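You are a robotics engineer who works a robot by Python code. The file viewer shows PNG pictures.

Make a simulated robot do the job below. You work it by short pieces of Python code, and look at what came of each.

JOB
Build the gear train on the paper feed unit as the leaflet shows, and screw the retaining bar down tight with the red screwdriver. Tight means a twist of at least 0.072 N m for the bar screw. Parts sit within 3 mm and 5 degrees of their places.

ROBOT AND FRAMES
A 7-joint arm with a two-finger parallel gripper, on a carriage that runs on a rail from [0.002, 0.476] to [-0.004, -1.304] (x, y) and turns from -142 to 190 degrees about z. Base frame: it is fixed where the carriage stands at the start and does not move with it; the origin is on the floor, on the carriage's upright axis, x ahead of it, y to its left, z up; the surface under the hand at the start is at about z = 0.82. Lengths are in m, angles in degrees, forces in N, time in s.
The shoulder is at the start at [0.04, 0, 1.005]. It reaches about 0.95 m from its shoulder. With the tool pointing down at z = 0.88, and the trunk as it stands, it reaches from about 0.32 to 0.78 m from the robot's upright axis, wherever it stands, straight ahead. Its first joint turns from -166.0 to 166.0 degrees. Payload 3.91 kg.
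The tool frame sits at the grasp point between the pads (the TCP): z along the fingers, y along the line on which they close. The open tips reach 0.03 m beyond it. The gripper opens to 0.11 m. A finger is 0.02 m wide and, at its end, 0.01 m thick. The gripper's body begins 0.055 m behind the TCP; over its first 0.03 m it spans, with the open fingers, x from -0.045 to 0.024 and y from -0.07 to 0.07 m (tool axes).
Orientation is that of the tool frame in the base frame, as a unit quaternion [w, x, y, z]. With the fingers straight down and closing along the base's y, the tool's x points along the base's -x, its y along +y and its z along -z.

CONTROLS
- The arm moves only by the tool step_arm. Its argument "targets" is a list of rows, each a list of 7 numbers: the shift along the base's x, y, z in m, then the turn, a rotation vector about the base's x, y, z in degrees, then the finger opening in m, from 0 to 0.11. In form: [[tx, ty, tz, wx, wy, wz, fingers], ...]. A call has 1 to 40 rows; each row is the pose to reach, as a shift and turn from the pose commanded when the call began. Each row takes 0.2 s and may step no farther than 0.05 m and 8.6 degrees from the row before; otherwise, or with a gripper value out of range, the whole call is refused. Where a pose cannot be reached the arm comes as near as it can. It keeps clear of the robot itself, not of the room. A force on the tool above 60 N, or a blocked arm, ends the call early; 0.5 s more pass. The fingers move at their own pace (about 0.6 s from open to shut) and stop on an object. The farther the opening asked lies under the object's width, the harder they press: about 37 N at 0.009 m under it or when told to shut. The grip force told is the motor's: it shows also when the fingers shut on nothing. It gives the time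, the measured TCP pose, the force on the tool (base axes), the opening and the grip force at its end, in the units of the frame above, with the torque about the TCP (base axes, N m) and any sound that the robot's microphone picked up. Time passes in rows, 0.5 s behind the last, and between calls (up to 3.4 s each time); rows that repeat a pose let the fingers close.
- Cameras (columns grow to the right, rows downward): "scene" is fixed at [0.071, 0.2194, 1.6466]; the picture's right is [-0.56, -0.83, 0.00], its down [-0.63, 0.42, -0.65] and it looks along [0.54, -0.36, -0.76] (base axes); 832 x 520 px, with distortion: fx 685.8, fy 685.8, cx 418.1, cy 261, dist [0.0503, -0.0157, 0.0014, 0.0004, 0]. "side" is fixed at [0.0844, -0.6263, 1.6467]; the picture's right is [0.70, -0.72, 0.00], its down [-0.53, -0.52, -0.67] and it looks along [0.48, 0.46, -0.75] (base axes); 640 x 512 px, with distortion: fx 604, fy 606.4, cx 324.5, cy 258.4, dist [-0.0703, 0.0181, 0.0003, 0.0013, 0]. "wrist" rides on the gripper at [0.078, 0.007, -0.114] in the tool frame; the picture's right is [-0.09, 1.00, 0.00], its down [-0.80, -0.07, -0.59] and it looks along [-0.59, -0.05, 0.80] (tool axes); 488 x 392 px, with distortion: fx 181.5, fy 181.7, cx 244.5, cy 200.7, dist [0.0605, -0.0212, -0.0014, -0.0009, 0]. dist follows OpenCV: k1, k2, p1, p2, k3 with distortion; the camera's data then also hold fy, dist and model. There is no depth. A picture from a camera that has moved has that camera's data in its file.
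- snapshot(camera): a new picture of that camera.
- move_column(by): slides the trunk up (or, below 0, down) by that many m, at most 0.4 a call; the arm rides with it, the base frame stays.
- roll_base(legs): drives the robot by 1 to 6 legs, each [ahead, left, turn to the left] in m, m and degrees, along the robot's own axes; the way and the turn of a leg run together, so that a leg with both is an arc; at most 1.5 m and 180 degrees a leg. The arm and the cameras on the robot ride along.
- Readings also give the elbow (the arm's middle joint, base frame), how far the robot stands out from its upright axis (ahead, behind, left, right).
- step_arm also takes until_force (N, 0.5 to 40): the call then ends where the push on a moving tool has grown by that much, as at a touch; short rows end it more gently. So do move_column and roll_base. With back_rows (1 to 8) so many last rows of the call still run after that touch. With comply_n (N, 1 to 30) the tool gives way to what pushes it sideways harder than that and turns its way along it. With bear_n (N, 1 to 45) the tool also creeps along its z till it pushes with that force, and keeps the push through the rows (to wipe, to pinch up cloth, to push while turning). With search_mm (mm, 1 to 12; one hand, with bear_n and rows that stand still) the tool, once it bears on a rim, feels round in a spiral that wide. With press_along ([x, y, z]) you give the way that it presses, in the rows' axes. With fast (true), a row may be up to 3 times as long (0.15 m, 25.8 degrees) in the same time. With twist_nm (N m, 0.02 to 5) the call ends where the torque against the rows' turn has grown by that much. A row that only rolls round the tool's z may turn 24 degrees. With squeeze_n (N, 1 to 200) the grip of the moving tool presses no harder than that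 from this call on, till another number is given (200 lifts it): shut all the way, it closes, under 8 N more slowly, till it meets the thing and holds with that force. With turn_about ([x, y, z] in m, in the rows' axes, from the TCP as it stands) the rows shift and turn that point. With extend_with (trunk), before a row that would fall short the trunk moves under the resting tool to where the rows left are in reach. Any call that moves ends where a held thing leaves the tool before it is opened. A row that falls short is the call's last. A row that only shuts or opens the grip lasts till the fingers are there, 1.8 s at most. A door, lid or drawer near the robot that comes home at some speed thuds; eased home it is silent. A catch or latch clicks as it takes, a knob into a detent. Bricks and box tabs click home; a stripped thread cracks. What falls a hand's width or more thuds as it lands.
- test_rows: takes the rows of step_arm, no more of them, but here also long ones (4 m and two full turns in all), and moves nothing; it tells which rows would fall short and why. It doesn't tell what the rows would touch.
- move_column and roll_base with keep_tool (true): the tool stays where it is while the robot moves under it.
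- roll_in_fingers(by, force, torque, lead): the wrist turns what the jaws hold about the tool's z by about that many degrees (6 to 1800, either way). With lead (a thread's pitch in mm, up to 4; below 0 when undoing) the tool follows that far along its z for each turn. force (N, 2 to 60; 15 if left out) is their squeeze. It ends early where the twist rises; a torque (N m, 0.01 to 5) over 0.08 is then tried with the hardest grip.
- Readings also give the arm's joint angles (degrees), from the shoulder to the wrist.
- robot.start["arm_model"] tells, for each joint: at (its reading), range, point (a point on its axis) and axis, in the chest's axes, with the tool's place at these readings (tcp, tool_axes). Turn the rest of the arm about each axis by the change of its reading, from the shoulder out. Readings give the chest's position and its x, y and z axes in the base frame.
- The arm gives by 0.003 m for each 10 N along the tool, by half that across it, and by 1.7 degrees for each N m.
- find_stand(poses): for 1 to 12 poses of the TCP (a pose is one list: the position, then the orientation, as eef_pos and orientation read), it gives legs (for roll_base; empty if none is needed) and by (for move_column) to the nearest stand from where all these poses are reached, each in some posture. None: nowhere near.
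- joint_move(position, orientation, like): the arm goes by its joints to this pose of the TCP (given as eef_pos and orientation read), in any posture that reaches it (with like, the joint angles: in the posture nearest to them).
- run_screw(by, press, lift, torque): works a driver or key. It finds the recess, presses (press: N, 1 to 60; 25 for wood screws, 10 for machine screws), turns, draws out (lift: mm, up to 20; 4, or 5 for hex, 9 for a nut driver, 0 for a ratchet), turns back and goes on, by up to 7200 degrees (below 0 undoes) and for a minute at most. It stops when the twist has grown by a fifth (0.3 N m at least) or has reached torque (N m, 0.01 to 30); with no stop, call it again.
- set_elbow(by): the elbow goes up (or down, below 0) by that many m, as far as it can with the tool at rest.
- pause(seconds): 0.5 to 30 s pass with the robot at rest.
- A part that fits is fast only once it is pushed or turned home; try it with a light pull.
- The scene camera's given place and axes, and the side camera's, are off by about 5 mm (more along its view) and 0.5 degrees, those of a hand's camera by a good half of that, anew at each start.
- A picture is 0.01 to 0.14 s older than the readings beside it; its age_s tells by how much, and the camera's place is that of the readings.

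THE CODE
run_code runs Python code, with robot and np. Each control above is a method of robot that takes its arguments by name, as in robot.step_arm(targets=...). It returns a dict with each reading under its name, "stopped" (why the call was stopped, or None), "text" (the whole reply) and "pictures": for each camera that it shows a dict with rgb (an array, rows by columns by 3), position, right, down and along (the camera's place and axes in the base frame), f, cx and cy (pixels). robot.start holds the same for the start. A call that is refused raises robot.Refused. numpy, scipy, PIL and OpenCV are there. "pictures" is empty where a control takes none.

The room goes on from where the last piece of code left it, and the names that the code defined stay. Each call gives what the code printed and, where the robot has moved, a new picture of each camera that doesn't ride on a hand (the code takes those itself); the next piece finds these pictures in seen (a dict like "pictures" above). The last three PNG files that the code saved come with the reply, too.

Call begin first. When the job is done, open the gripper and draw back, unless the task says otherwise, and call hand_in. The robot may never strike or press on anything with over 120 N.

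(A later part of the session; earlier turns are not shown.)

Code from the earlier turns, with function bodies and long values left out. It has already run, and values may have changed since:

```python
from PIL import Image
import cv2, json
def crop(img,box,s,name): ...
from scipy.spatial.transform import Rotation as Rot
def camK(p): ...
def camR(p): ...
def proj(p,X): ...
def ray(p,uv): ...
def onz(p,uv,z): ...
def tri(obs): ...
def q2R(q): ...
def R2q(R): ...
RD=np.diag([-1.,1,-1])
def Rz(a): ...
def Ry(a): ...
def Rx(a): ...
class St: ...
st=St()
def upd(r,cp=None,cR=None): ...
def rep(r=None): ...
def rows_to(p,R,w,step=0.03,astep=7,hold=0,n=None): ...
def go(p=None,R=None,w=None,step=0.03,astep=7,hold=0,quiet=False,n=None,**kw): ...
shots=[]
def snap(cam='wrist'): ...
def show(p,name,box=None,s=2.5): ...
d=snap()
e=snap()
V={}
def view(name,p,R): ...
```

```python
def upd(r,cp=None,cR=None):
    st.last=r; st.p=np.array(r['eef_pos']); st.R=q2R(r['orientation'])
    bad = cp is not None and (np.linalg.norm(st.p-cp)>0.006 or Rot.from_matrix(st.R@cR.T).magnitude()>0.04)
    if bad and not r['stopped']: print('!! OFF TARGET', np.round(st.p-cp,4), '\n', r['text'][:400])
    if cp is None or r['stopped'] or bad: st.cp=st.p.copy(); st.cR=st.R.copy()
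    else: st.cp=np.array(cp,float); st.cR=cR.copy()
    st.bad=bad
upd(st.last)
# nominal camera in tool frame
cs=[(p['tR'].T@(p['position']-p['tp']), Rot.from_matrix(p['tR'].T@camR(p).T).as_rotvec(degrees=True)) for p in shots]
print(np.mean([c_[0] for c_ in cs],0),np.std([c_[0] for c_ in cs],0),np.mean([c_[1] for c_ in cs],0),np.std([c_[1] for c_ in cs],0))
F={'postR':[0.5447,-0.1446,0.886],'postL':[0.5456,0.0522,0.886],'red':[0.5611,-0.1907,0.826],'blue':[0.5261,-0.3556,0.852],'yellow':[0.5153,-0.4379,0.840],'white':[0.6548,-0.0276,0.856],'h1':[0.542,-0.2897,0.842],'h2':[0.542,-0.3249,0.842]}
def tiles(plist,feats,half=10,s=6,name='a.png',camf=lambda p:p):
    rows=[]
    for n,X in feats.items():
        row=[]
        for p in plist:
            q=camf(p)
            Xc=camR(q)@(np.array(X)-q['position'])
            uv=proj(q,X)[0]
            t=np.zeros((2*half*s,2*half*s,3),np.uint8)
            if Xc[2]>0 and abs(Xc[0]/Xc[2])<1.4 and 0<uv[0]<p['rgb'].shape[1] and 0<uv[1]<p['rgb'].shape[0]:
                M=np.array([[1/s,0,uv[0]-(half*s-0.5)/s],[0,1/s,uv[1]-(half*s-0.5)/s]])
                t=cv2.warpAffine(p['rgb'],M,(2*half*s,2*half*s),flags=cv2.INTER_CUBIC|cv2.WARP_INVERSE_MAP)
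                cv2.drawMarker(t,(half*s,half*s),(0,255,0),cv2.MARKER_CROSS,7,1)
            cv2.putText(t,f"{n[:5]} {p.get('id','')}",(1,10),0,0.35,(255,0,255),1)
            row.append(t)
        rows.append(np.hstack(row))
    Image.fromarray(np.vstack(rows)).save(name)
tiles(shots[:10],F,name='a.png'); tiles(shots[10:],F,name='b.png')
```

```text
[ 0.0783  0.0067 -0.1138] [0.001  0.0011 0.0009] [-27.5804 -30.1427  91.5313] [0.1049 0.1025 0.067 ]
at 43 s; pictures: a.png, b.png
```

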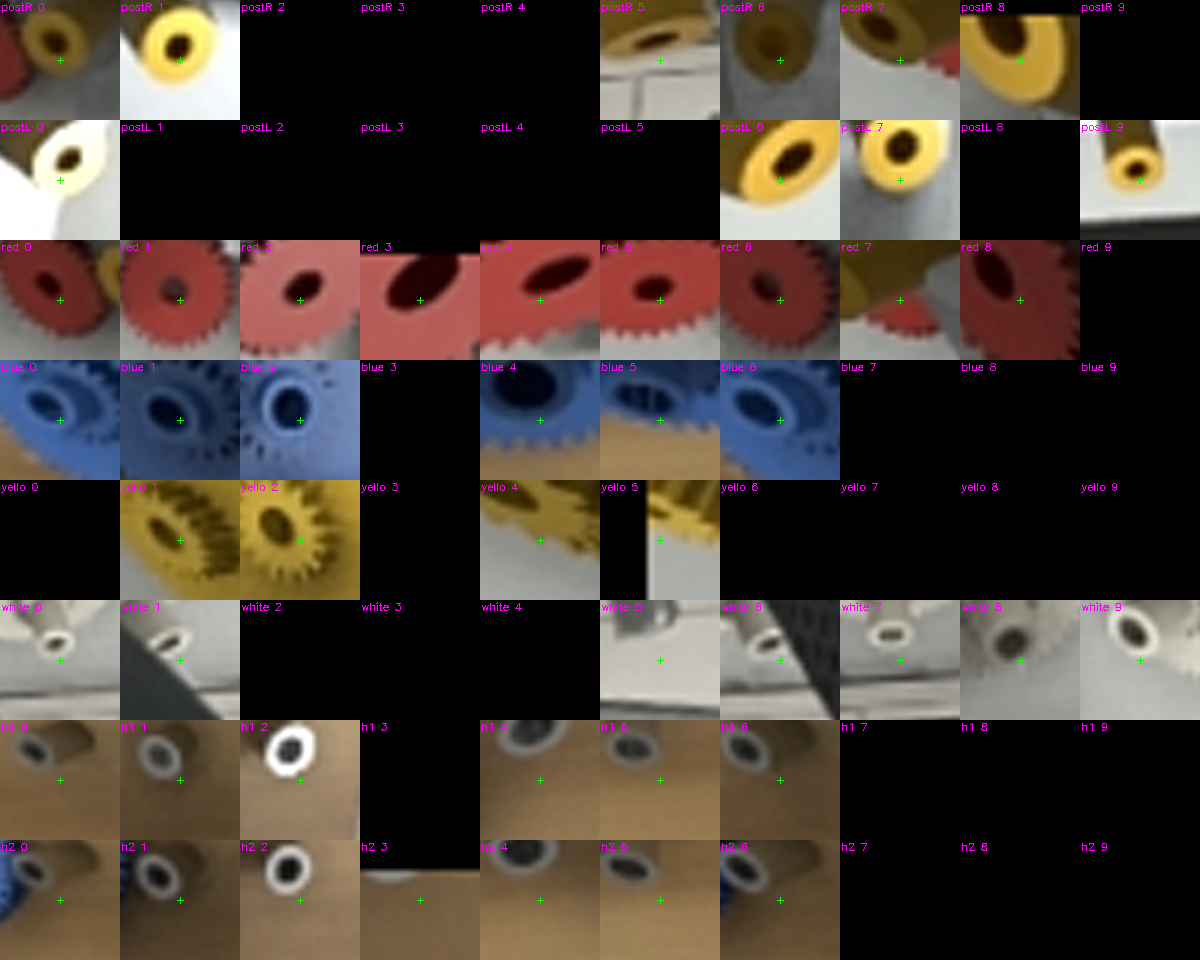

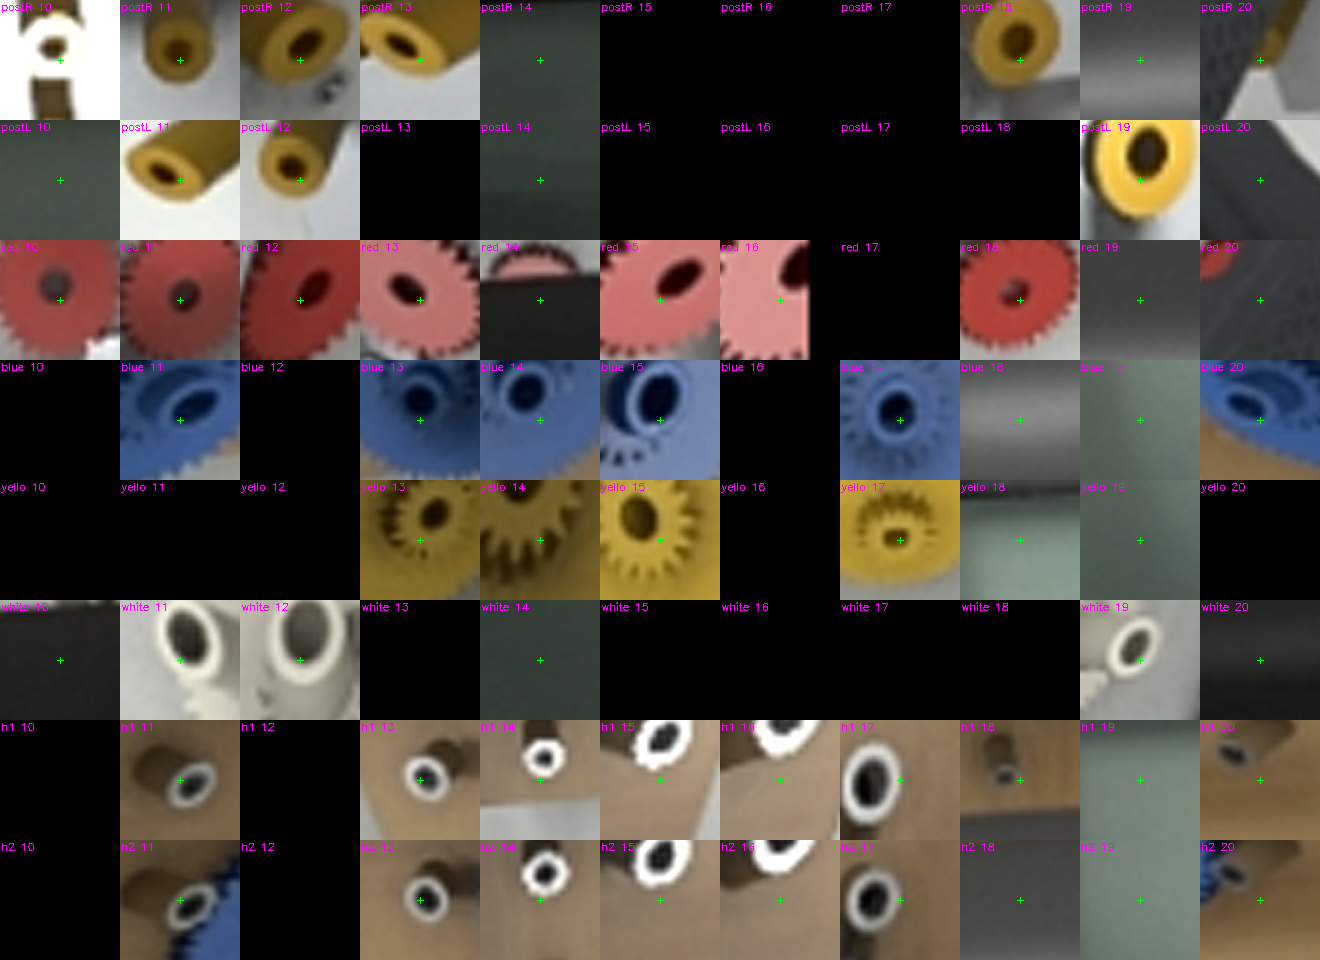

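```python
from scipy.optimize import least_squares
from scipy.ndimage import map_coordinates, gaussian_filter
def basis(n):
    n=np.array(n,float)/np.linalg.norm(n); a=np.cross([0,1,0],n) if abs(n[1])<0.9 else np.cross([1,0,0],n); a/=np.linalg.norm(a); return a,np.cross(n,a),n
def circ(X,r,n=(0,0,1),k=32):
    a,b,_=basis(n); t=np.arange(k)*2*np.pi/k
    return np.array(X)+r*(np.outer(np.cos(t),a)+np.outer(np.sin(t),b))
def gray(p):
    if 'g' not in p: p['g']=p['rgb'].astype(float).max(2)
    return p['g']
def samp(g,uv,order=3): return map_coordinates(g,[uv[...,1],uv[...,0]],order=1,mode='nearest')
def hole(p,q,X,r,rng=6,n=(0,0,1)):
    g=np.log(gray(p)+15); c0=proj(q,X)[0]
    ins=np.vstack([proj(q,circ(X,r*f,n))-c0 for f in (0.4,0.7)]); out=np.vstack([proj(q,circ(X,r*f,n))-c0 for f in (1.3,1.5)])
    def sc(D):
        a=samp(g,c0+D[:,None,:]+ins[None]); b=samp(g,c0+D[:,None,:]+out[None])
        return b.mean(1)-a.mean(1)-0.3*b.std(1)
    t=np.arange(-rng,rng+.01,0.5); D=np.stack(np.meshgrid(t,t),-1).reshape(-1,2); s=sc(D); d=D[s.argmax()]; best=s.max()
    # centroid refinement
    G=gray(p)
    for it in range(4):
        rr=np.linspace(0.05,1.4,14); P=np.vstack([proj(q,circ(X,r*f,n))-c0 for f in rr]); wt=np.repeat(rr,32)
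        v=samp(G,c0+d+P); lo=np.median(samp(G,c0+d+ins)); hi=np.percentile(samp(G,c0+d+out),35)
        m=np.clip((hi-v)/(hi-lo+1e-6),0,1); m=np.clip((m-0.25)/0.5,0,1)*wt
        d=d+(P*m[:,None]).sum(0)/(m.sum()+1e-9)
    return c0+d,best
vis={'postR':[0,1,5,7,10,11,12,13,18],'postL':[0,6,7,9,11,12,19],'red':[0,2,4,5,8,12,13,15],'blue':[0,1,2,4,6,11,13,14,15,17,20],'yellow':[1,2,13,15,17],'white':[0,7,8,9,11,12,19],'h1':[0,1,2,5,6,11,13,14,15,17,18,20],'h2':[0,1,2,5,6,11,13,14,15,17]}
RAD={'postR':.002,'postL':.002,'red':.0023,'blue':.0023,'yellow':.0023,'white':.0023,'h1':.0019,'h2':.0019}
OBS=[]
for n in vis:
    for i in vis[n]:
        uv,s=hole(shots[i],shots[i],F[n],RAD[n],8); OBS.append((n,i,uv,s))
CT=np.mean([c_[0] for c_ in cs],0); CR=Rot.from_rotvec(np.mean([c_[1] for c_ in cs],0),degrees=True).as_matrix()
def mk(p,pos,Rc): # Rc: columns right,down,along
    q=dict(p); q['position']=pos; q['right'],q['down'],q['along']=Rc.T; return q
def camA(p,x): # from given camera pose
    Rc=camR(p).T; return mk(p,p['position']+Rc@x[:3],Rc@Rot.from_rotvec(x[3:6]).as_matrix())
def camB(p,x):
    Rc=p['tR']@CR; return mk(p,p['tp']+p['tR']@CT+Rc@x[:3],Rc@Rot.from_rotvec(x[3:6]).as_matrix())
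names=list(F)
def solve(camf,OBS):
    def res(x):
        cams={i:camf(shots[i],x) for i in set(o[1] for o in OBS)}
        return np.concatenate([proj(cams[i],x[6+3*names.index(n):9+3*names.index(n)])[0]-uv for n,i,uv,s in OBS]+[x[:3]/0.004*0.3,x[3:6]/0.006*0.3])
    o=least_squares(res,np.r_[np.zeros(6),np.concatenate([F[n] for n in names])],loss='soft_l1',f_scale=0.4,x_scale=0.001)
    e=o.fun[:-6].reshape(-1,2); print('rms',np.sqrt((e**2).mean()),'med',np.median(abs(e)),'mount',o.x[:3]*1000,np.degrees(o.x[3:6]))
    return o.x,e
xa,ea=solve(camA,OBS); xb,eb=solve(camB,OBS)
print(xa[6:].reshape(-1,3)); print(xb[6:].reshape(-1,3))
for i in sorted(set(o[1] for o in OBS)):
    print(i,[(o[0],np.round(e,1).tolist()) for o,e in zip(OBS,ea) if o[1]==i])
```

```text
rms 0.6750211742277262 med 0.3955529141576335 mount [0.9527 1.4074 2.3187] [-0.0577 -0.0382 -0.0884]
rms 0.6146153655898366 med 0.33208140518659235 mount [0.7445 2.0075 1.2163] [-0.1377  0.1508 -0.1091]
[[ 0.5446 -0.1447  0.8855]
 [ 0.5453  0.0524  0.8856]
 [ 0.5603 -0.1911  0.8269]
 [ 0.5263 -0.3565  0.851 ]
 [ 0.5161 -0.4411  0.8372]
 [ 0.6547 -0.0289  0.8522]
 [ 0.5389 -0.2917  0.8415]
 [ 0.5388 -0.3266  0.8418]]
[[ 0.5446 -0.1435  0.8868]
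 [ 0.5451  0.0533  0.8867]
 [ 0.5605 -0.1901  0.8282]
 [ 0.527  -0.3555  0.8518]
 [ 0.5167 -0.4405  0.8374]
 [ 0.6548 -0.028   0.8535]
 [ 0.5392 -0.2906  0.8422]
 [ 0.5392 -0.3256  0.8422]]
0 [('postR', [-0.7, 0.4]), ('postL', [-0.9, 0.7]), ('red', [-0.1, 0.4]), ('blue', [0.2, 0.3]), ('white', [-0.4, 0.3]), ('h1', [-0.3, 0.3]), ('h2', [-0.2, 0.4])]
1 [('postR', [0.1, -0.5]), ('blue', [-0.2, -1.4]), ('yellow', [-0.1, -1.2]), ('h1', [-0.2, -1.0]), ('h2', [-0.3, -1.0])]
2 [('red', [0.9, -0.4]), ('blue', [0.1, -0.6]), ('yellow', [0.3, -0.1]), ('h1', [0.2, -0.5]), ('h2', [0.1, -0.3])]
4 [('red', [-0.3, 0.8]), ('blue', [-1.1, 0.5])]
5 [('postR', [1.5, 0.2]), ('red', [1.0, -0.5]), ('h1', [-0.2, -0.3]), ('h2', [-0.7, 0.0])]
6 [('postL', [0.1, -0.0]), ('blue', [0.7, -0.6]), ('h1', [0.4, -0.4]), ('h2', [0.4, -0.2])]
7 [('postR', [0.3, 2.3]), ('postL', [-0.5, 2.3]), ('white', [0.1, 1.3])]
8 [('red', [0.1, -0.6]), ('white', [-0.4, -0.5])]
9 [('postL', [0.4, 0.4]), ('white', [0.4, 0.1])]
10 [('postR', [0.6, -0.2])]
11 [('postR', [-0.3, -0.8]), ('postL', [0.4, -0.9]), ('blue', [-0.4, -0.4]), ('white', [-0.1, -0.7]), ('h1', [-0.1, -0.8]), ('h2', [0.0, -0.7])]
12 [('postR', [0.2, 0.0]), ('postL', [-0.1, 0.2]), ('red', [0.0, 0.0]), ('white', [-0.2, 0.1])]
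13 [('postR', [0.5, -0.1]), ('red', [0.3, 0.1]), ('blue', [0.1, 0.4]), ('yellow', [-0.2, 0.3]), ('h1', [0.3, 0.2]), ('h2', [-0.0, 0.3])]
14 [('blue', [1.6, 0.8]), ('h1', [1.1, 0.4]), ('h2', [1.3, 0.7])]
15 [('red', [-0.4, 0.7]), ('blue', [-0.9, 0.5]), ('yellow', [-0.7, 1.3]), ('h1', [-0.9, 0.8]), ('h2', [-0.8, 1.0])]
17 [('blue', [0.4, -0.3]), ('yellow', [0.8, -0.1]), ('h1', [0.9, -1.5]), ('h2', [0.8, -0.9])]
18 [('postR', [-0.0, 0.1]), ('h1', [0.2, 0.4])]
19 [('postL', [-2.1, -0.6]), ('white', [-0.6, -0.0])]
20 [('blue', [-0.2, 0.4]), ('h1', [-0.3, 0.5])]
at 43 s; pictures: none, as the robot has not moved
```

```python
CMD={0:([0.56,-0.05,1.0],RD),1:([0.56,-0.2,0.97],RD),2:([0.56,-0.36,0.94],RD),3:([0.61,-0.34,0.92],Ry(-35)@RD),4:([0.56,-0.33,0.90],Ry(-40)@RD),5:([0.53,-0.25,0.91],Ry(-40)@RD),
6:([0.57,-0.12,0.945],RD),7:([0.57,0.02,0.945],RD),8:([0.66,-0.05,0.95],RD),9:([0.58,-0.02,0.95],Rz(90)@RD),10:([0.56,-0.16,0.95],Rz(90)@RD),11:([0.55,-0.14,0.95],Rz(175)@RD),12:([0.55,0,0.95],Rz(175)@RD),13:([0.52,-0.36,0.95],Rz(175)@RD),14:([0.56,-0.33,0.94],Rz(90)@RD),15:([0.57,-0.42,0.93],RD)}
for i,(p_,R_) in CMD.items():
    p=shots[i]; p['cp']=np.array(p_); p['cR']=R_
    tc=p['position']-camR(p).T@CR.T@CT
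    print(i,np.round((p['tp']-p_)*1000,1),np.round((tc-p_)*1000,1),np.round(Rot.from_matrix(p['tR']@R_.T).as_rotvec(degrees=True),2),np.round(Rot.from_matrix(camR(p).T@CR.T@R_.T).as_rotvec(degrees=True),2))
def camC(p,x):
    Rc=p['cR']@CR; return mk(p,p['cp']+p['cR']@CT+Rc@x[:3],Rc@Rot.from_rotvec(x[3:6]).as_matrix())
def camD(p,x):
    Rc=camR(p).T; return mk(p,p['cp']+Rc@CR.T@CT+Rc@x[:3],Rc@Rot.from_rotvec(x[3:6]).as_matrix())
def camE(p,x):
    Rc=camR(p).T; return mk(p,(p['tp']+Rc@CR.T@CT+p['position'])/2+Rc@x[:3],Rc@Rot.from_rotvec(x[3:6]).as_matrix())
O2=[o for o in OBS if o[1] in CMD]
for f in (camA,camB,camC,camD,camE): x_,e_=solve(f,O2)
```

```text
0 [ 0.  -1.4 -1.8] [-0.1 -0.8 -1.3] [-0.11  0.    0.  ] [-0.02  0.1   0.05]
1 [ 0.8 -0.7 -0.1] [ 2.1 -2.2  0.5] [0.   0.   0.11] [-0.01  0.01  0.24]
2 [-0.3 -0.5  0.4] [-0.8 -1.6  0.4] [0.   0.   0.11] [ 0.01 -0.12  0.03]
3 [-0.9 -0.2  1.3] [-0.1 -0.9  0.7] [-0.14 -0.02  0.07] [-0.25 -0.12 -0.01]
4 [ 0.1  1.8 -1. ] [-0.4  1.1 -2.1] [-0.15  0.01  0.07] [-0.15 -0.03  0.05]
5 [ 0.5 -0.1 -0.5] [ 1.2 -1.1 -1.6] [-0.14  0.12 -0.29] [-0.05  0.02 -0.04]
6 [-0.5 -2.3 -0.4] [-0.2 -3.2  0.7] [-0.11  0.23 -0.11] [-0.22  0.22 -0.08]
7 [ 0.4  0.4 -1.2] [-0.8  0.6 -2.1] [-0.11  0.23 -0.11] [-0.26  0.13 -0.12]
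8 [-0.4 -1.8 -2.5] [ 0.3 -1.9 -1.2] [-0.11  0.23  0.  ] [-0.03  0.17 -0.  ]
9 [-1.5 -1.1  0.4] [-0.4 -2.2  0.7] [ 0.08 -0.24  0.  ] [ 0.09 -0.25 -0.04]
10 [-1.3  1.2  0.7] [-1.  -0.7 -0.2] [ 0.16 -0.16  0.  ] [ 0.26 -0.18 -0.03]
11 [ 0.7 -0.1  1. ] [-0.5 -2.2  2.4] [-0.23  0.01  0.07] [-0.21  0.01  0.05]
12 [1.1 0.3 1. ] [ 0.5 -0.8  1.7] [-0.23 -0.1  -0.04] [-0.36 -0.04 -0.12]
13 [ 2.1 -2.4  0.3] [ 1.6 -4.   0.1] [-0.12 -0.11 -0.16] [-0.13 -0.16 -0.16]
14 [-0.2 -0.5  0.1] [ 0.5 -1.1  1. ] [-0.08  0.08  0.  ] [-0.05 -0.02 -0.08]
15 [ 1.5 -1.   0.5] [ 0.4 -0.7 -0.6] [ 0.23 -0.11 -0.11] [ 0.36  0.01 -0.19]
rms 0.6188038153652524 med 0.38002982950611397 mount [0.8985 2.0571 2.6447] [ 0.1016 -0.0154 -0.1057]
rms 0.46655790448924855 med 0.2511365815087885 mount [0.7918 2.2513 1.2302] [-0.1218  0.1481 -0.1026]
rms 1.0692228414477356 med 0.49732584209135666 mount [ 1.2291  3.487  -0.2083] [0.0192 0.0442 0.1509]
rms 0.9490639936036046 med 0.43312845310377135 mount [1.9625 3.586  0.4916] [ 0.0912 -0.1059  0.0049]
rms 0.3798196457357042 med 0.22180144664257284 mount [0.9204 2.2869 2.0477] [ 0.0341  0.0453 -0.1033]
at 43 s; pictures: none, as the robot has not moved
```

```python
A=np.vstack([np.c_[p['tR'],np.eye(3)] for p in shots]); bb=np.concatenate([p['position']-p['tp'] for p in shots])
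A2=np.vstack([A,np.c_[np.eye(3)*3,np.zeros((3,3))]]); b2=np.r_[bb,3*np.array([0.078,0.007,-0.114])]
sol=np.linalg.lstsq(A2,b2,rcond=None)[0]; print(sol*1000,(A@sol-bb).reshape(-1,3).std(0)*1000)
CT=sol[:3]; CB=sol[3:]
def toolest(p):
    R1=camR(p).T@CR.T; R=Rot.from_matrix(np.array([R1,p['tR']])).mean().as_matrix()
    return (p['tp']+p['position']-CB-R1@CT)/2,R
MX=np.zeros(6)
def camfrom(p,t,R,mx=None):
    mx=MX if mx is None else mx
    Rc=R@CR; return mk(p,t+R@CT+Rc@mx[:3],Rc@Rot.from_rotvec(mx[3:6]).as_matrix())
def toolof(p,d=None):
    if 'te' not in p: p['te']=toolest(p)
    t,R=p['te']; d=p.get('d',np.zeros(6)) if d is None else d
    return t+d[:3],Rot.from_rotvec(d[3:]).as_matrix()@R
def cam(p,d=None,mx=None):
    if p['cam']!='wrist': return FIX[p['cam']](p) if p['cam'] in FIX else p
    return camfrom(p,*toolof(p,d),mx)
FIX={}
SIG=np.r_[[0.0004]*3,[0.0012]*3]
def BA(OBS,F,sig=0.2):
    global MX
    names=sorted(set(o[0] for o in OBS)); ids=sorted(set(o[1] for o in OBS)); nf=len(names)
    def res(x):
        D=x[6+3*nf:].reshape(-1,6)
        cams={i:cam(shots[i],D[k],x[:6]) for k,i in enumerate(ids)}
        X=x[6:6+3*nf].reshape(-1,3); out=[]
        for i in ids:
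            oo=[o for o in OBS if o[1]==i]
            e=(proj(cams[i],[X[names.index(o[0])] for o in oo])-np.array([o[2] for o in oo])).ravel()/sig
            out.append(np.sign(e)*np.sqrt(2*2.25*(np.sqrt(1+e*e/2.25)-1)))
        return np.concatenate(out+[(D/SIG).ravel(),x[:3]/0.003,x[3:6]/0.005])
    o=least_squares(res,np.r_[MX,np.concatenate([F[n] for n in names]),np.zeros(6*len(ids))],x_scale=0.001)
    MX=o.x[:6]
    for k,n in enumerate(names): F[n]=o.x[6+3*k:9+3*k].copy()
    for k,i in enumerate(ids): shots[i]['d']=o.x[6+3*nf:].reshape(-1,6)[k].copy()
    e=np.array([proj(cam(shots[i]),F[n])[0]-uv for n,i,uv,s in OBS])
    C=np.linalg.inv(o.jac.T@o.jac)
    print('rms',np.sqrt((e**2).mean()),'mount(tool axes mm)',CR@MX[:3]*1000,np.degrees(MX[3:]),'sd',np.sqrt(np.diag(CR@C[:3,:3]@CR.T))*1000,np.degrees(np.sqrt(np.diag(C)[3:6])))
    print('pose corr sd',np.std([shots[i]['d'] for i in ids],0)*1000)
    return e
e=BA(OBS,F)
OBS=[(n,i,*hole(shots[i],cam(shots[i]),F[n],RAD[n],2)) for n,i,_,_ in OBS]
e=BA(OBS,F)
for n in F: print(n,F[n])
print([(o[0],o[1],np.round(x,1).tolist()) for o,x in zip(OBS,e) if abs(x).max()>0.4])
def rect(p,C,hx,hy,res=0.00025,n=None,q=None):
    # top view, picture right = -y, picture up = +x
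    q=q or cam(p)
    ex=np.array([1.,0,0]); ey=np.array([0,1.,0])
    if n is not None:
        n=np.array(n)/np.linalg.norm(n); ex=ex-n*(n@ex); ex/=np.linalg.norm(ex); ey=np.cross(n,ex)
    ys=np.arange(hy,-hy-1e-9,-res); xs=np.arange(hx,-hx-1e-9,-res)
    P=np.array(C)+xs[:,None,None]*ex+ys[None,:,None]*ey
    uv=fproj(q,P.reshape(-1,3)).reshape(len(xs),len(ys),2).astype(np.float32)
    return cv2.remap(p['rgb'],uv[...,0],uv[...,1],cv2.INTER_CUBIC)
def fproj(q,X):
    Xc=(np.atleast_2d(X)-q['position'])@np.array([q['right'],q['down'],q['along']]).T
    z=np.maximum(Xc[:,2],1e-4); x=np.clip(Xc[:,0]/z,-1.6,1.6); y=np.clip(Xc[:,1]/z,-1.4,1.4); k1,k2,p1,p2,k3=q['dist']; r2=x*x+y*y; f=1+k1*r2+k2*r2*r2
    return np.c_[q['f']*(x*f+2*p1*x*y+p2*(r2+2*x*x))+q['cx'],q['fy']*(y*f+p1*(r2+2*y*y)+2*p2*x*y)+q['cy']]
print(fproj(cam(shots[0]),F['red'])-proj(cam(shots[0]),F['red']))
Image.fromarray(np.vstack([rect(shots[i],[0.545,-0.045,0.8875],0.012,0.11,0.00017) for i in (0,1,6,7,10,11,12,19)])).save('a.png')
```

```text
[  78.2138    7.1255 -114.0381    0.121    -1.0857   -0.2309] [0.8068 0.6228 0.9181]
rms 0.07113920145814721 mount(tool axes mm) [-2.6203  0.1295  0.1123] [-0.046   0.0975 -0.0582] sd [0.2826 0.1886 0.5329] [0.0717 0.0413 0.0416]
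pose corr sd [0.4594 0.3469 0.1966 0.3338 0.4054 0.4855]
rms 0.07088487357009014 mount(tool axes mm) [-2.621   0.1294  0.0854] [-0.0462  0.0975 -0.0583] sd [0.2825 0.1886 0.5329] [0.0716 0.0413 0.0416]
pose corr sd [0.4586 0.3478 0.197  0.3353 0.4056 0.4858]
postR [ 0.5446 -0.1435  0.8863]
postL [0.5452 0.0535 0.8865]
red [ 0.5603 -0.1902  0.8278]
blue [ 0.5267 -0.3557  0.8517]
yellow [ 0.5161 -0.4406  0.8376]
white [ 0.6546 -0.0278  0.8531]
h1 [ 0.5391 -0.2906  0.8421]
h2 [ 0.5389 -0.3256  0.8421]
[]
[[ 0. -0.]]
at 43 s; pictures: a.png
```

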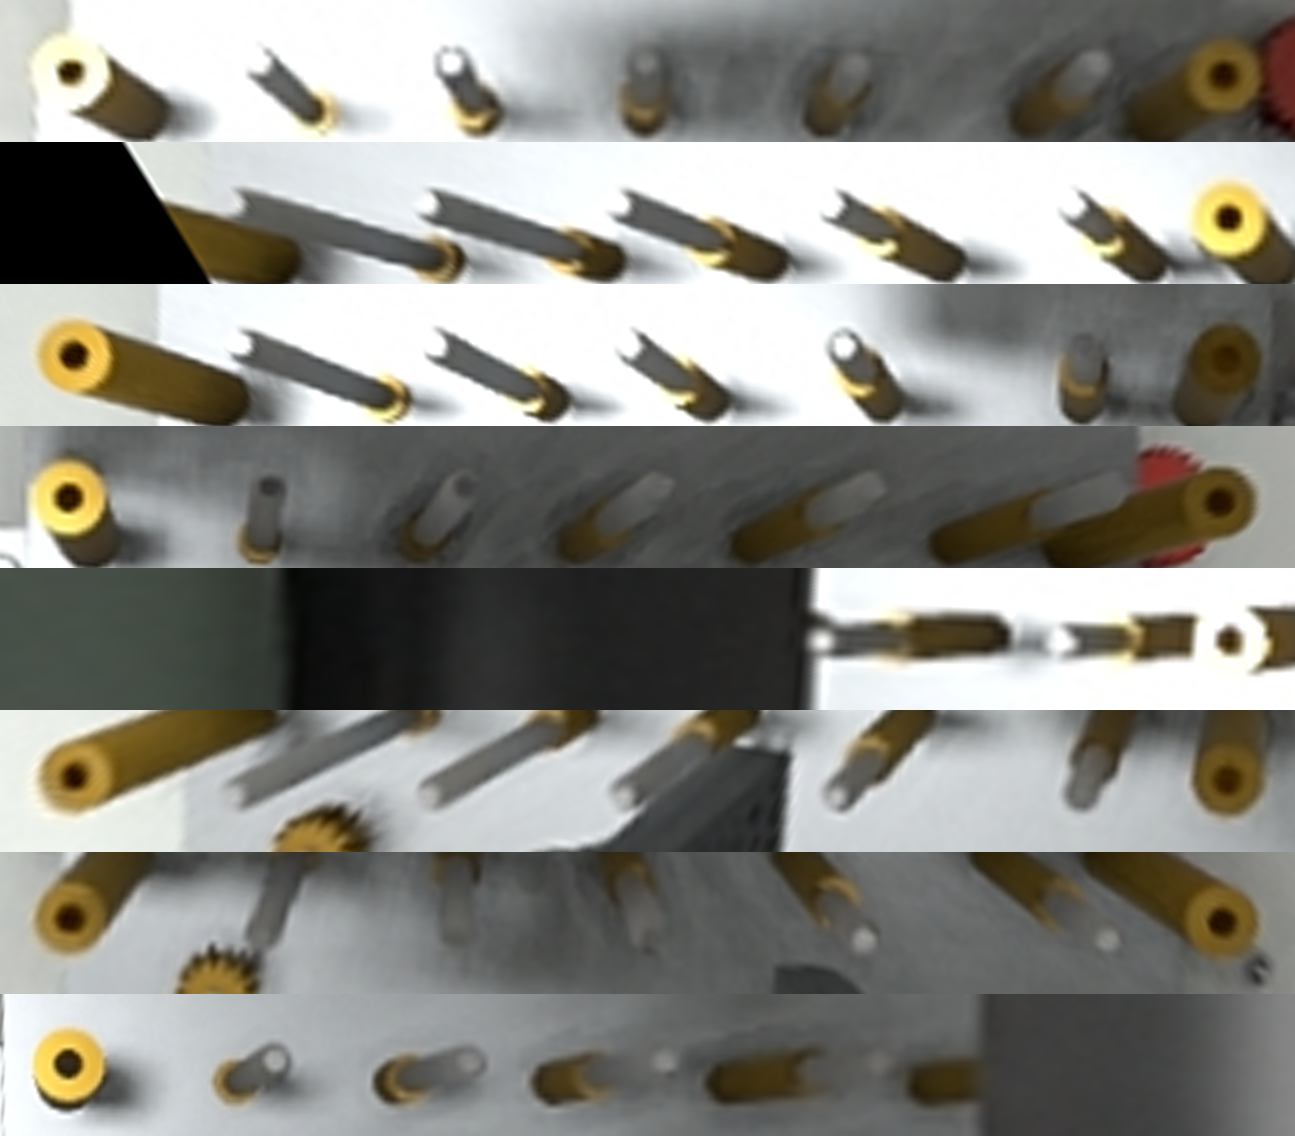

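```python
def pk(i,row,c,r): 
    X=np.array([0.545+0.012-(r-142*row)*0.00017,-0.045+0.11-c*0.00017,0.8875]); return (cam(shots[i]),proj(cam(shots[i]),X)[0])
P={1:[(1,1,236,203),(6,2,241,345),(7,3,270,486),(11,5,236,794),(19,7,275,1058)],
2:[(0,0,451,62),(1,1,428,205),(6,2,436,345),(7,3,464,485),(11,5,430,794),(19,7,471,1060)],
3:[(0,0,647,61),(1,1,622,206),(6,2,631,347),(11,5,625,794),(19,7,665,1060)],
4:[(1,1,833,208),(6,2,845,346),(11,5,838,795),(12,6,863,938),(19,7,877,1060)],
5:[(0,0,1095,63),(1,1,1075,208),(6,2,1085,347),(11,5,1081,797),(12,6,1107,938)]}
PIN={}
for k in P:
    X,e=tri([pk(*a) for a in P[k]]); PIN[k]=X; print(k,X*1000,np.abs(e).max())
def overlay(p,curves,box,s,q=None):
    q=q or cam(p); x0,y0,x1,y1=[int(v) for v in box]
    M=np.array([[1/s,0,x0],[0,1/s,y0]],float)
    im=cv2.warpAffine(p['rgb'],M,(int((x1-x0)*s),int((y1-y0)*s)),flags=cv2.INTER_CUBIC|cv2.WARP_INVERSE_MAP)
    for cv in curves:
        col=(0,255,0)
        if isinstance(cv,tuple): cv,col=cv
        uv=(fproj(q,cv)-[x0,y0])*s
        if len(uv)==1: cv2.drawMarker(im,tuple(int(round(v)) for v in uv[0]),col,cv2.MARKER_CROSS,9,1)
        else:
            for u in uv: cv2.circle(im,(int(round(u[0]*8)),int(round(u[1]*8))),6,col,-1,cv2.LINE_AA,3)
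    return im
def around(p,X,h,s,curves=(),q=None,hv=None):
    q=q or cam(p); u=fproj(q,X)[0].round(); hv=hv or h
    return overlay(p,curves,(u[0]-h,u[1]-hv,u[0]+h,u[1]+hv),s,q)
def save(im,name): Image.fromarray(im).save(name)
def siderect(p,C,ex,hx,z0,z1,res=0.00017,q=None):
    q=q or cam(p); ex=np.array(ex,float)
    ts=np.arange(-hx,hx,res); zs=np.arange(z1,z0,-res)
    Pn=np.array([C[0],C[1],0])+ts[None,:,None]*ex+zs[:,None,None]*np.array([0,0,1.])
    uv=fproj(q,Pn.reshape(-1,3)).reshape(len(zs),len(ts),2).astype(np.float32)
    im=cv2.remap(p['rgb'],uv[...,0],uv[...,1],cv2.INTER_CUBIC)
    for z in np.arange(np.ceil(z0*200)/200,z1,0.005):
        r=int((z1-z)/res); im[r,::6]=(0,255,0); cv2.putText(im,'%d'%round(z*1000),(0,r),0,0.35,(255,0,0),1)
    return im
go([0.50,-0.04,0.945],Ry(-35)@RD); V['s1']=snap()
save(np.vstack([siderect(p,[0.545,-0.045],[0,-1,0],0.11,0.85,0.9) for p in (V['s1'],shots[11],shots[12])]),'a.png')
show(V['s1'],'b.png',(60,0,460,260),3.3)
```

```text
1 [545.1866  19.4577 892.7693] 0.5
2 [545.051  -12.5588 892.8779] 0.4
3 [544.9386 -44.714  892.7704] 0.5
4 [544.797  -79.6991 892.6406] 0.6
5 [ 544.6585 -119.6208  892.6007] 0.5
t 44.0 p [0.4995, -0.04, 0.9469] rot [  0.12 -34.55   0.23] F [0.1, 0.2, -0.2] T [0.03, 0.02, 0.03] w 0.11 g 0.2 stop None
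at 44 s; pictures: scene, side, a.png, b.png
```

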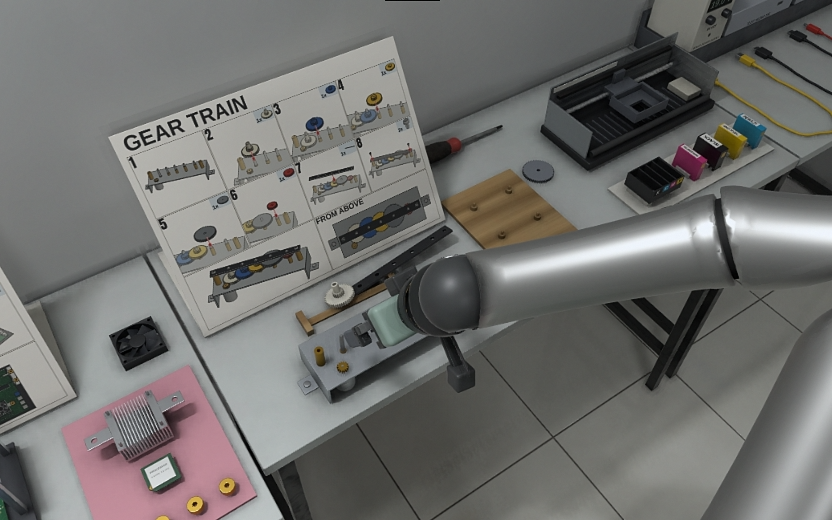

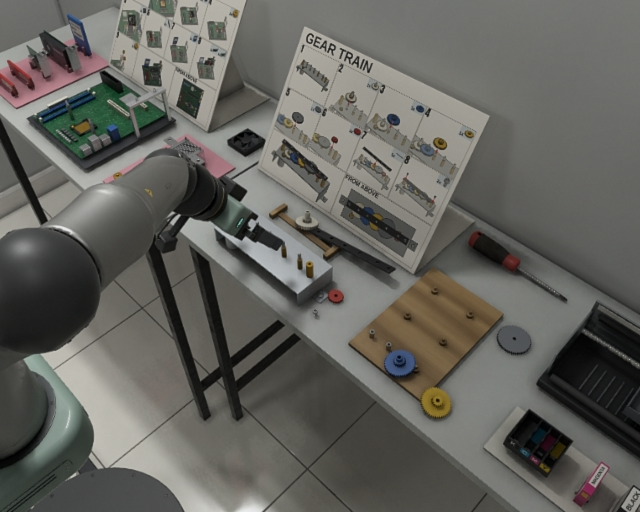

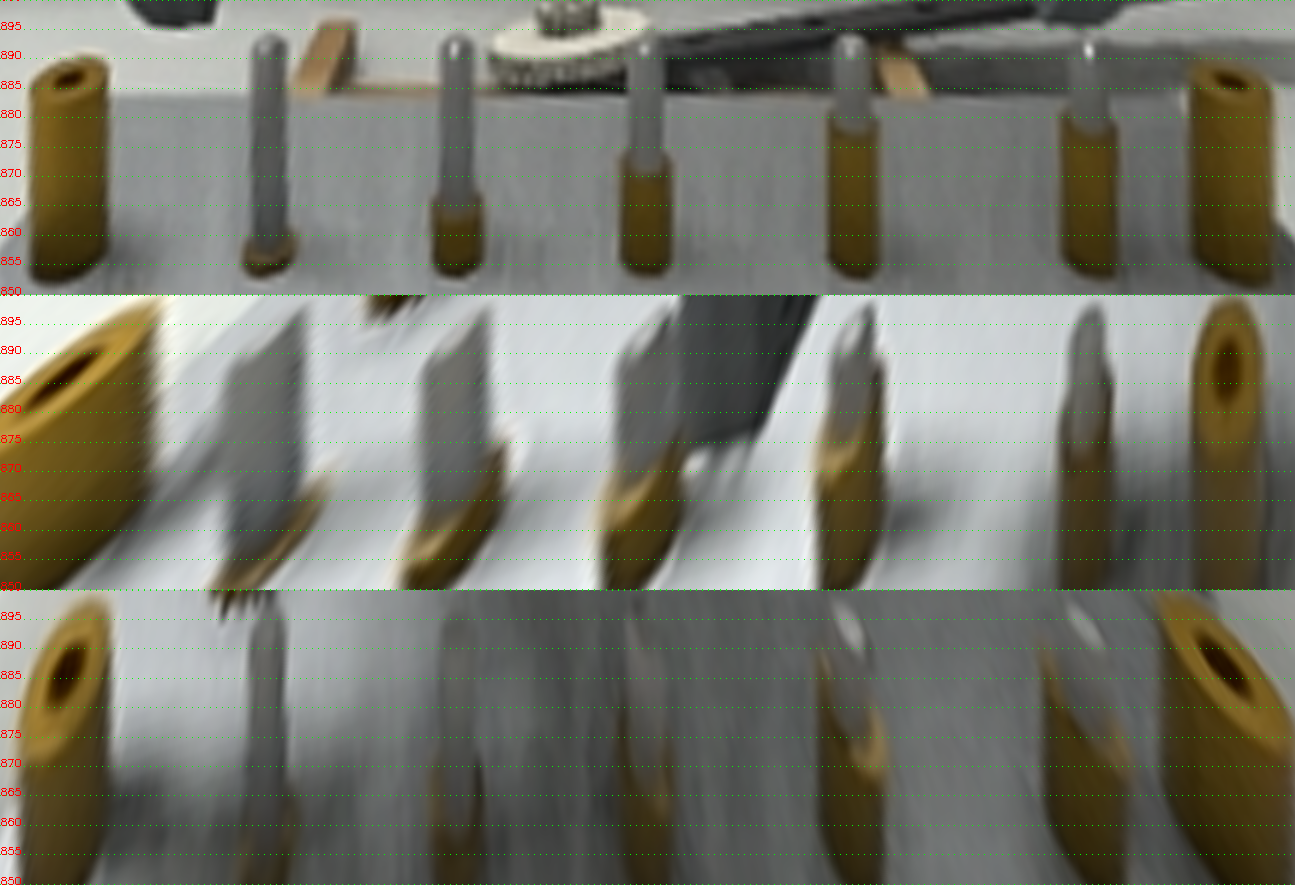

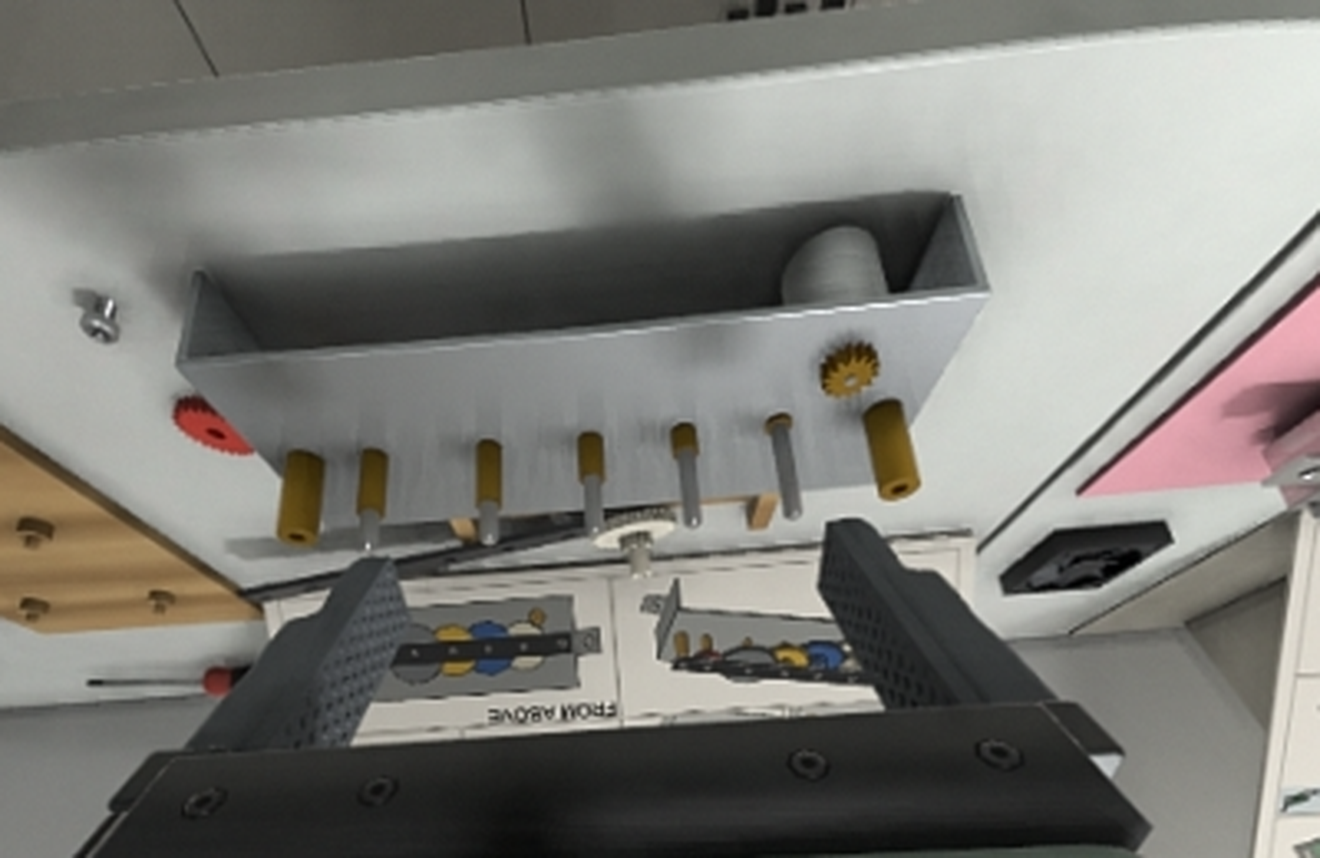

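```python
for k in PIN: PIN[k]=np.array([0.5452-(0.0535-PIN[k][1])*0.003,[0,0.0194,-0.0126,-0.0446,-0.0796,-0.1196][k],0.8927])
SEAT={1:0.858,2:0.865,3:0.872,4:0.879,5:0.879}
def nrm(ax,ay): 
    v=np.array([np.tan(np.radians(ax)),np.tan(np.radians(ay)),1]); return v/np.linalg.norm(v)
def gearcurves(top,n,spec):
    return [(circ(top-n*h,r,n,k=int(max(16,r*3000))),col) for h,r,col in spec]
G=(0,255,0);Rr=(255,0,0);B=(0,200,255)
def grid(ims,nc):
    h=max(i.shape[0] for i in ims); w=max(i.shape[1] for i in ims)
    ims=[np.pad(i,((0,h-i.shape[0]),(0,w-i.shape[1]),(0,0))) for i in ims]
    while len(ims)%nc: ims.append(np.zeros_like(ims[0]))
    return np.vstack([np.hstack(ims[i:i+nc]) for i in range(0,len(ims),nc)])
def gv(plist,top,n,spec,half=0.033,px=430,nc=3,mid=0.015):
    ims=[]
    for p in plist:
        q=cam(p); C=top-n*mid; u=fproj(q,circ(C,half)); h=int(np.ceil(max(np.ptp(u[:,0]),np.ptp(u[:,1]))/2))
        im=around(p,C,h,px/(2*h),gearcurves(top,n,spec),q); cv2.putText(im,str(p['id']),(2,14),0,0.5,(255,0,255),1); ims.append(im)
    return grid(ims,nc)
n=nrm(0,0)
save(gv([shots[i] for i in (8,9,11,12,19,7)],F['white'],n,[(0,0.0042,G),(0.022,0.021,Rr)]),'a.png')
```

```text
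at 44 s; pictures: a.png
```

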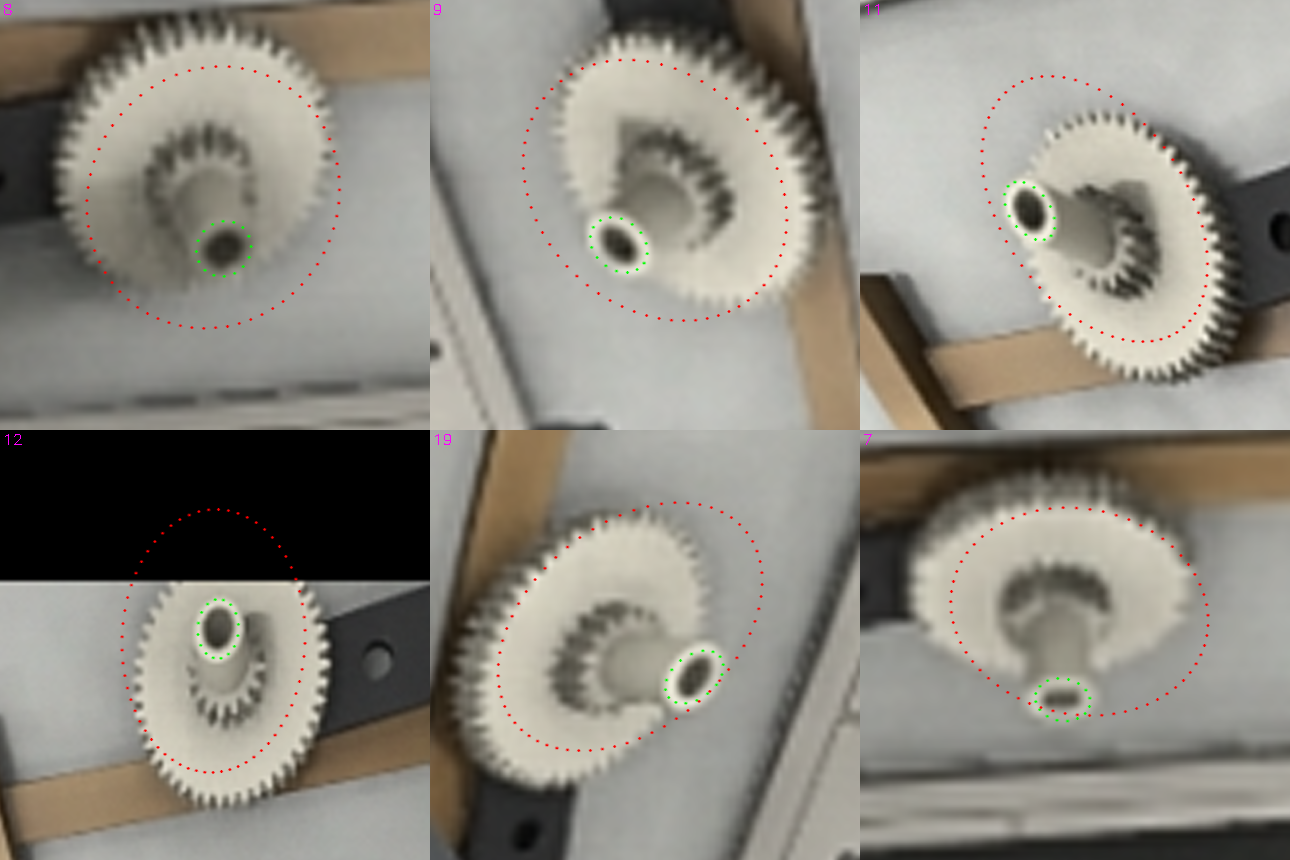

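```python
from scipy.optimize import minimize
def harm(p,q,C,n,r,N,ch=None,k=400):
    g=gray(p) if ch is None else ch(p)
    P=circ(C,r,n,k); uv=fproj(q,P)
    ok=(uv[:,0]>1)&(uv[:,0]<g.shape[1]-2)&(uv[:,1]>1)&(uv[:,1]<g.shape[0]-2)
    v=map_coordinates(g,[uv[:,1],uv[:,0]],order=1,mode='nearest')
    from scipy.ndimage import uniform_filter1d
    m=uniform_filter1d(v,int(round(k/N))|1,mode='wrap'); v=(v-m)/(m+20)*ok
    return (v*np.exp(-1j*N*np.arange(k)*2*np.pi/k)).mean()
def fitgear(plist,top,ax,ay,h,Ns,dr=-0.0001,span=4):
    qs=[cam(p) for p in plist]; best=[]
    for N in Ns:
        def f(x): 
            n=nrm(x[0],x[1]); return -abs(sum(harm(p,q,top-n*x[2]/1000,n,N*0.0005+dr,N) for p,q in zip(plist,qs)))/len(plist)
        cand=sorted([(f([a,b,h*1000]),a,b) for a in np.arange(ax-span,ax+span+.1,2) for b in np.arange(ay-span,ay+span+.1,2)])[0]
        o=minimize(f,[cand[1],cand[2],h*1000],method='Nelder-Mead',options=dict(xatol=0.05,fatol=1e-5,initial_simplex=np.array([cand[1],cand[2],h*1000])+np.vstack([np.zeros(3),np.eye(3)])))
        best.append((round(-o.fun,4),N,np.round(o.x,2)))
    return sorted(best,key=lambda b:-b[0])
pl=[shots[i] for i in (8,9,11,12,19)]
b=fitgear(pl,F['white'],15,8,0.022,[38,40,42,44,46]); print(b)
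_,N,x=b[0]; n=nrm(*x[:2])
save(gv(pl+[shots[7]],F['white'],n,[(0,0.0046,G),(x[2]/1000,N*0.0005+0.001,Rr),(0.014,0.008,B)]),'a.png')
pl=[shots[i] for i in (2,4,11,13,14,15,17)]
b=fitgear(pl,F['blue'],-10,5,0.015,[46,48,50,52],span=8); print(b)
_,N,x=b[0]; n=nrm(*x[:2])
save(gv(pl[:6],F['blue'],n,[(0,0.0046,G),(x[2]/1000,N*0.0005+0.001,Rr),(0.007,0.009,B)],mid=0.012),'b.png')
pl=[shots[i] for i in (2,13,14,15,17)]
b=fitgear(pl,F['yellow'],0,-10,0.008,[44,46,48,50],span=8); print(b)
_,N,x=b[0]; n=nrm(*x[:2])
save(gv(pl+[shots[1]],F['yellow'],n,[(0,0.009,G),(x[2]/1000,N*0.0005+0.001,Rr)],mid=0.008),'c.png')
```

```text
[(np.float64(0.0539), 44, array([16.38,  7.57, 21.08])), (np.float64(0.0438), 42, array([17.97, 10.16, 21.98])), (np.float64(0.0408), 46, array([13.32,  7.3 , 20.15])), (np.float64(0.0339), 40, array([18.95, 13.29, 22.81])), (np.float64(0.0276), 38, array([15.92, 15.81, 23.96]))]
[(np.float64(0.0568), 48, array([-3.57,  9.  , 14.14])), (np.float64(0.0366), 50, array([-5.88,  4.99, 12.49])), (np.float64(0.0332), 46, array([-1.31, 12.67, 15.57])), (np.float64(0.0244), 52, array([-6.88, -0.79, 10.38]))]
[(np.float64(0.0404), 46, array([ -0.31, -10.8 ,   7.01])), (np.float64(0.0257), 44, array([ -0.91, -16.41,   9.03])), (np.float64(0.0103), 48, array([ -4.62, -12.69,   7.63])), (np.float64(0.0086), 50, array([-7.73, -0.9 ,  8.28]))]
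at 44 s; pictures: a.png, b.png, c.png
```

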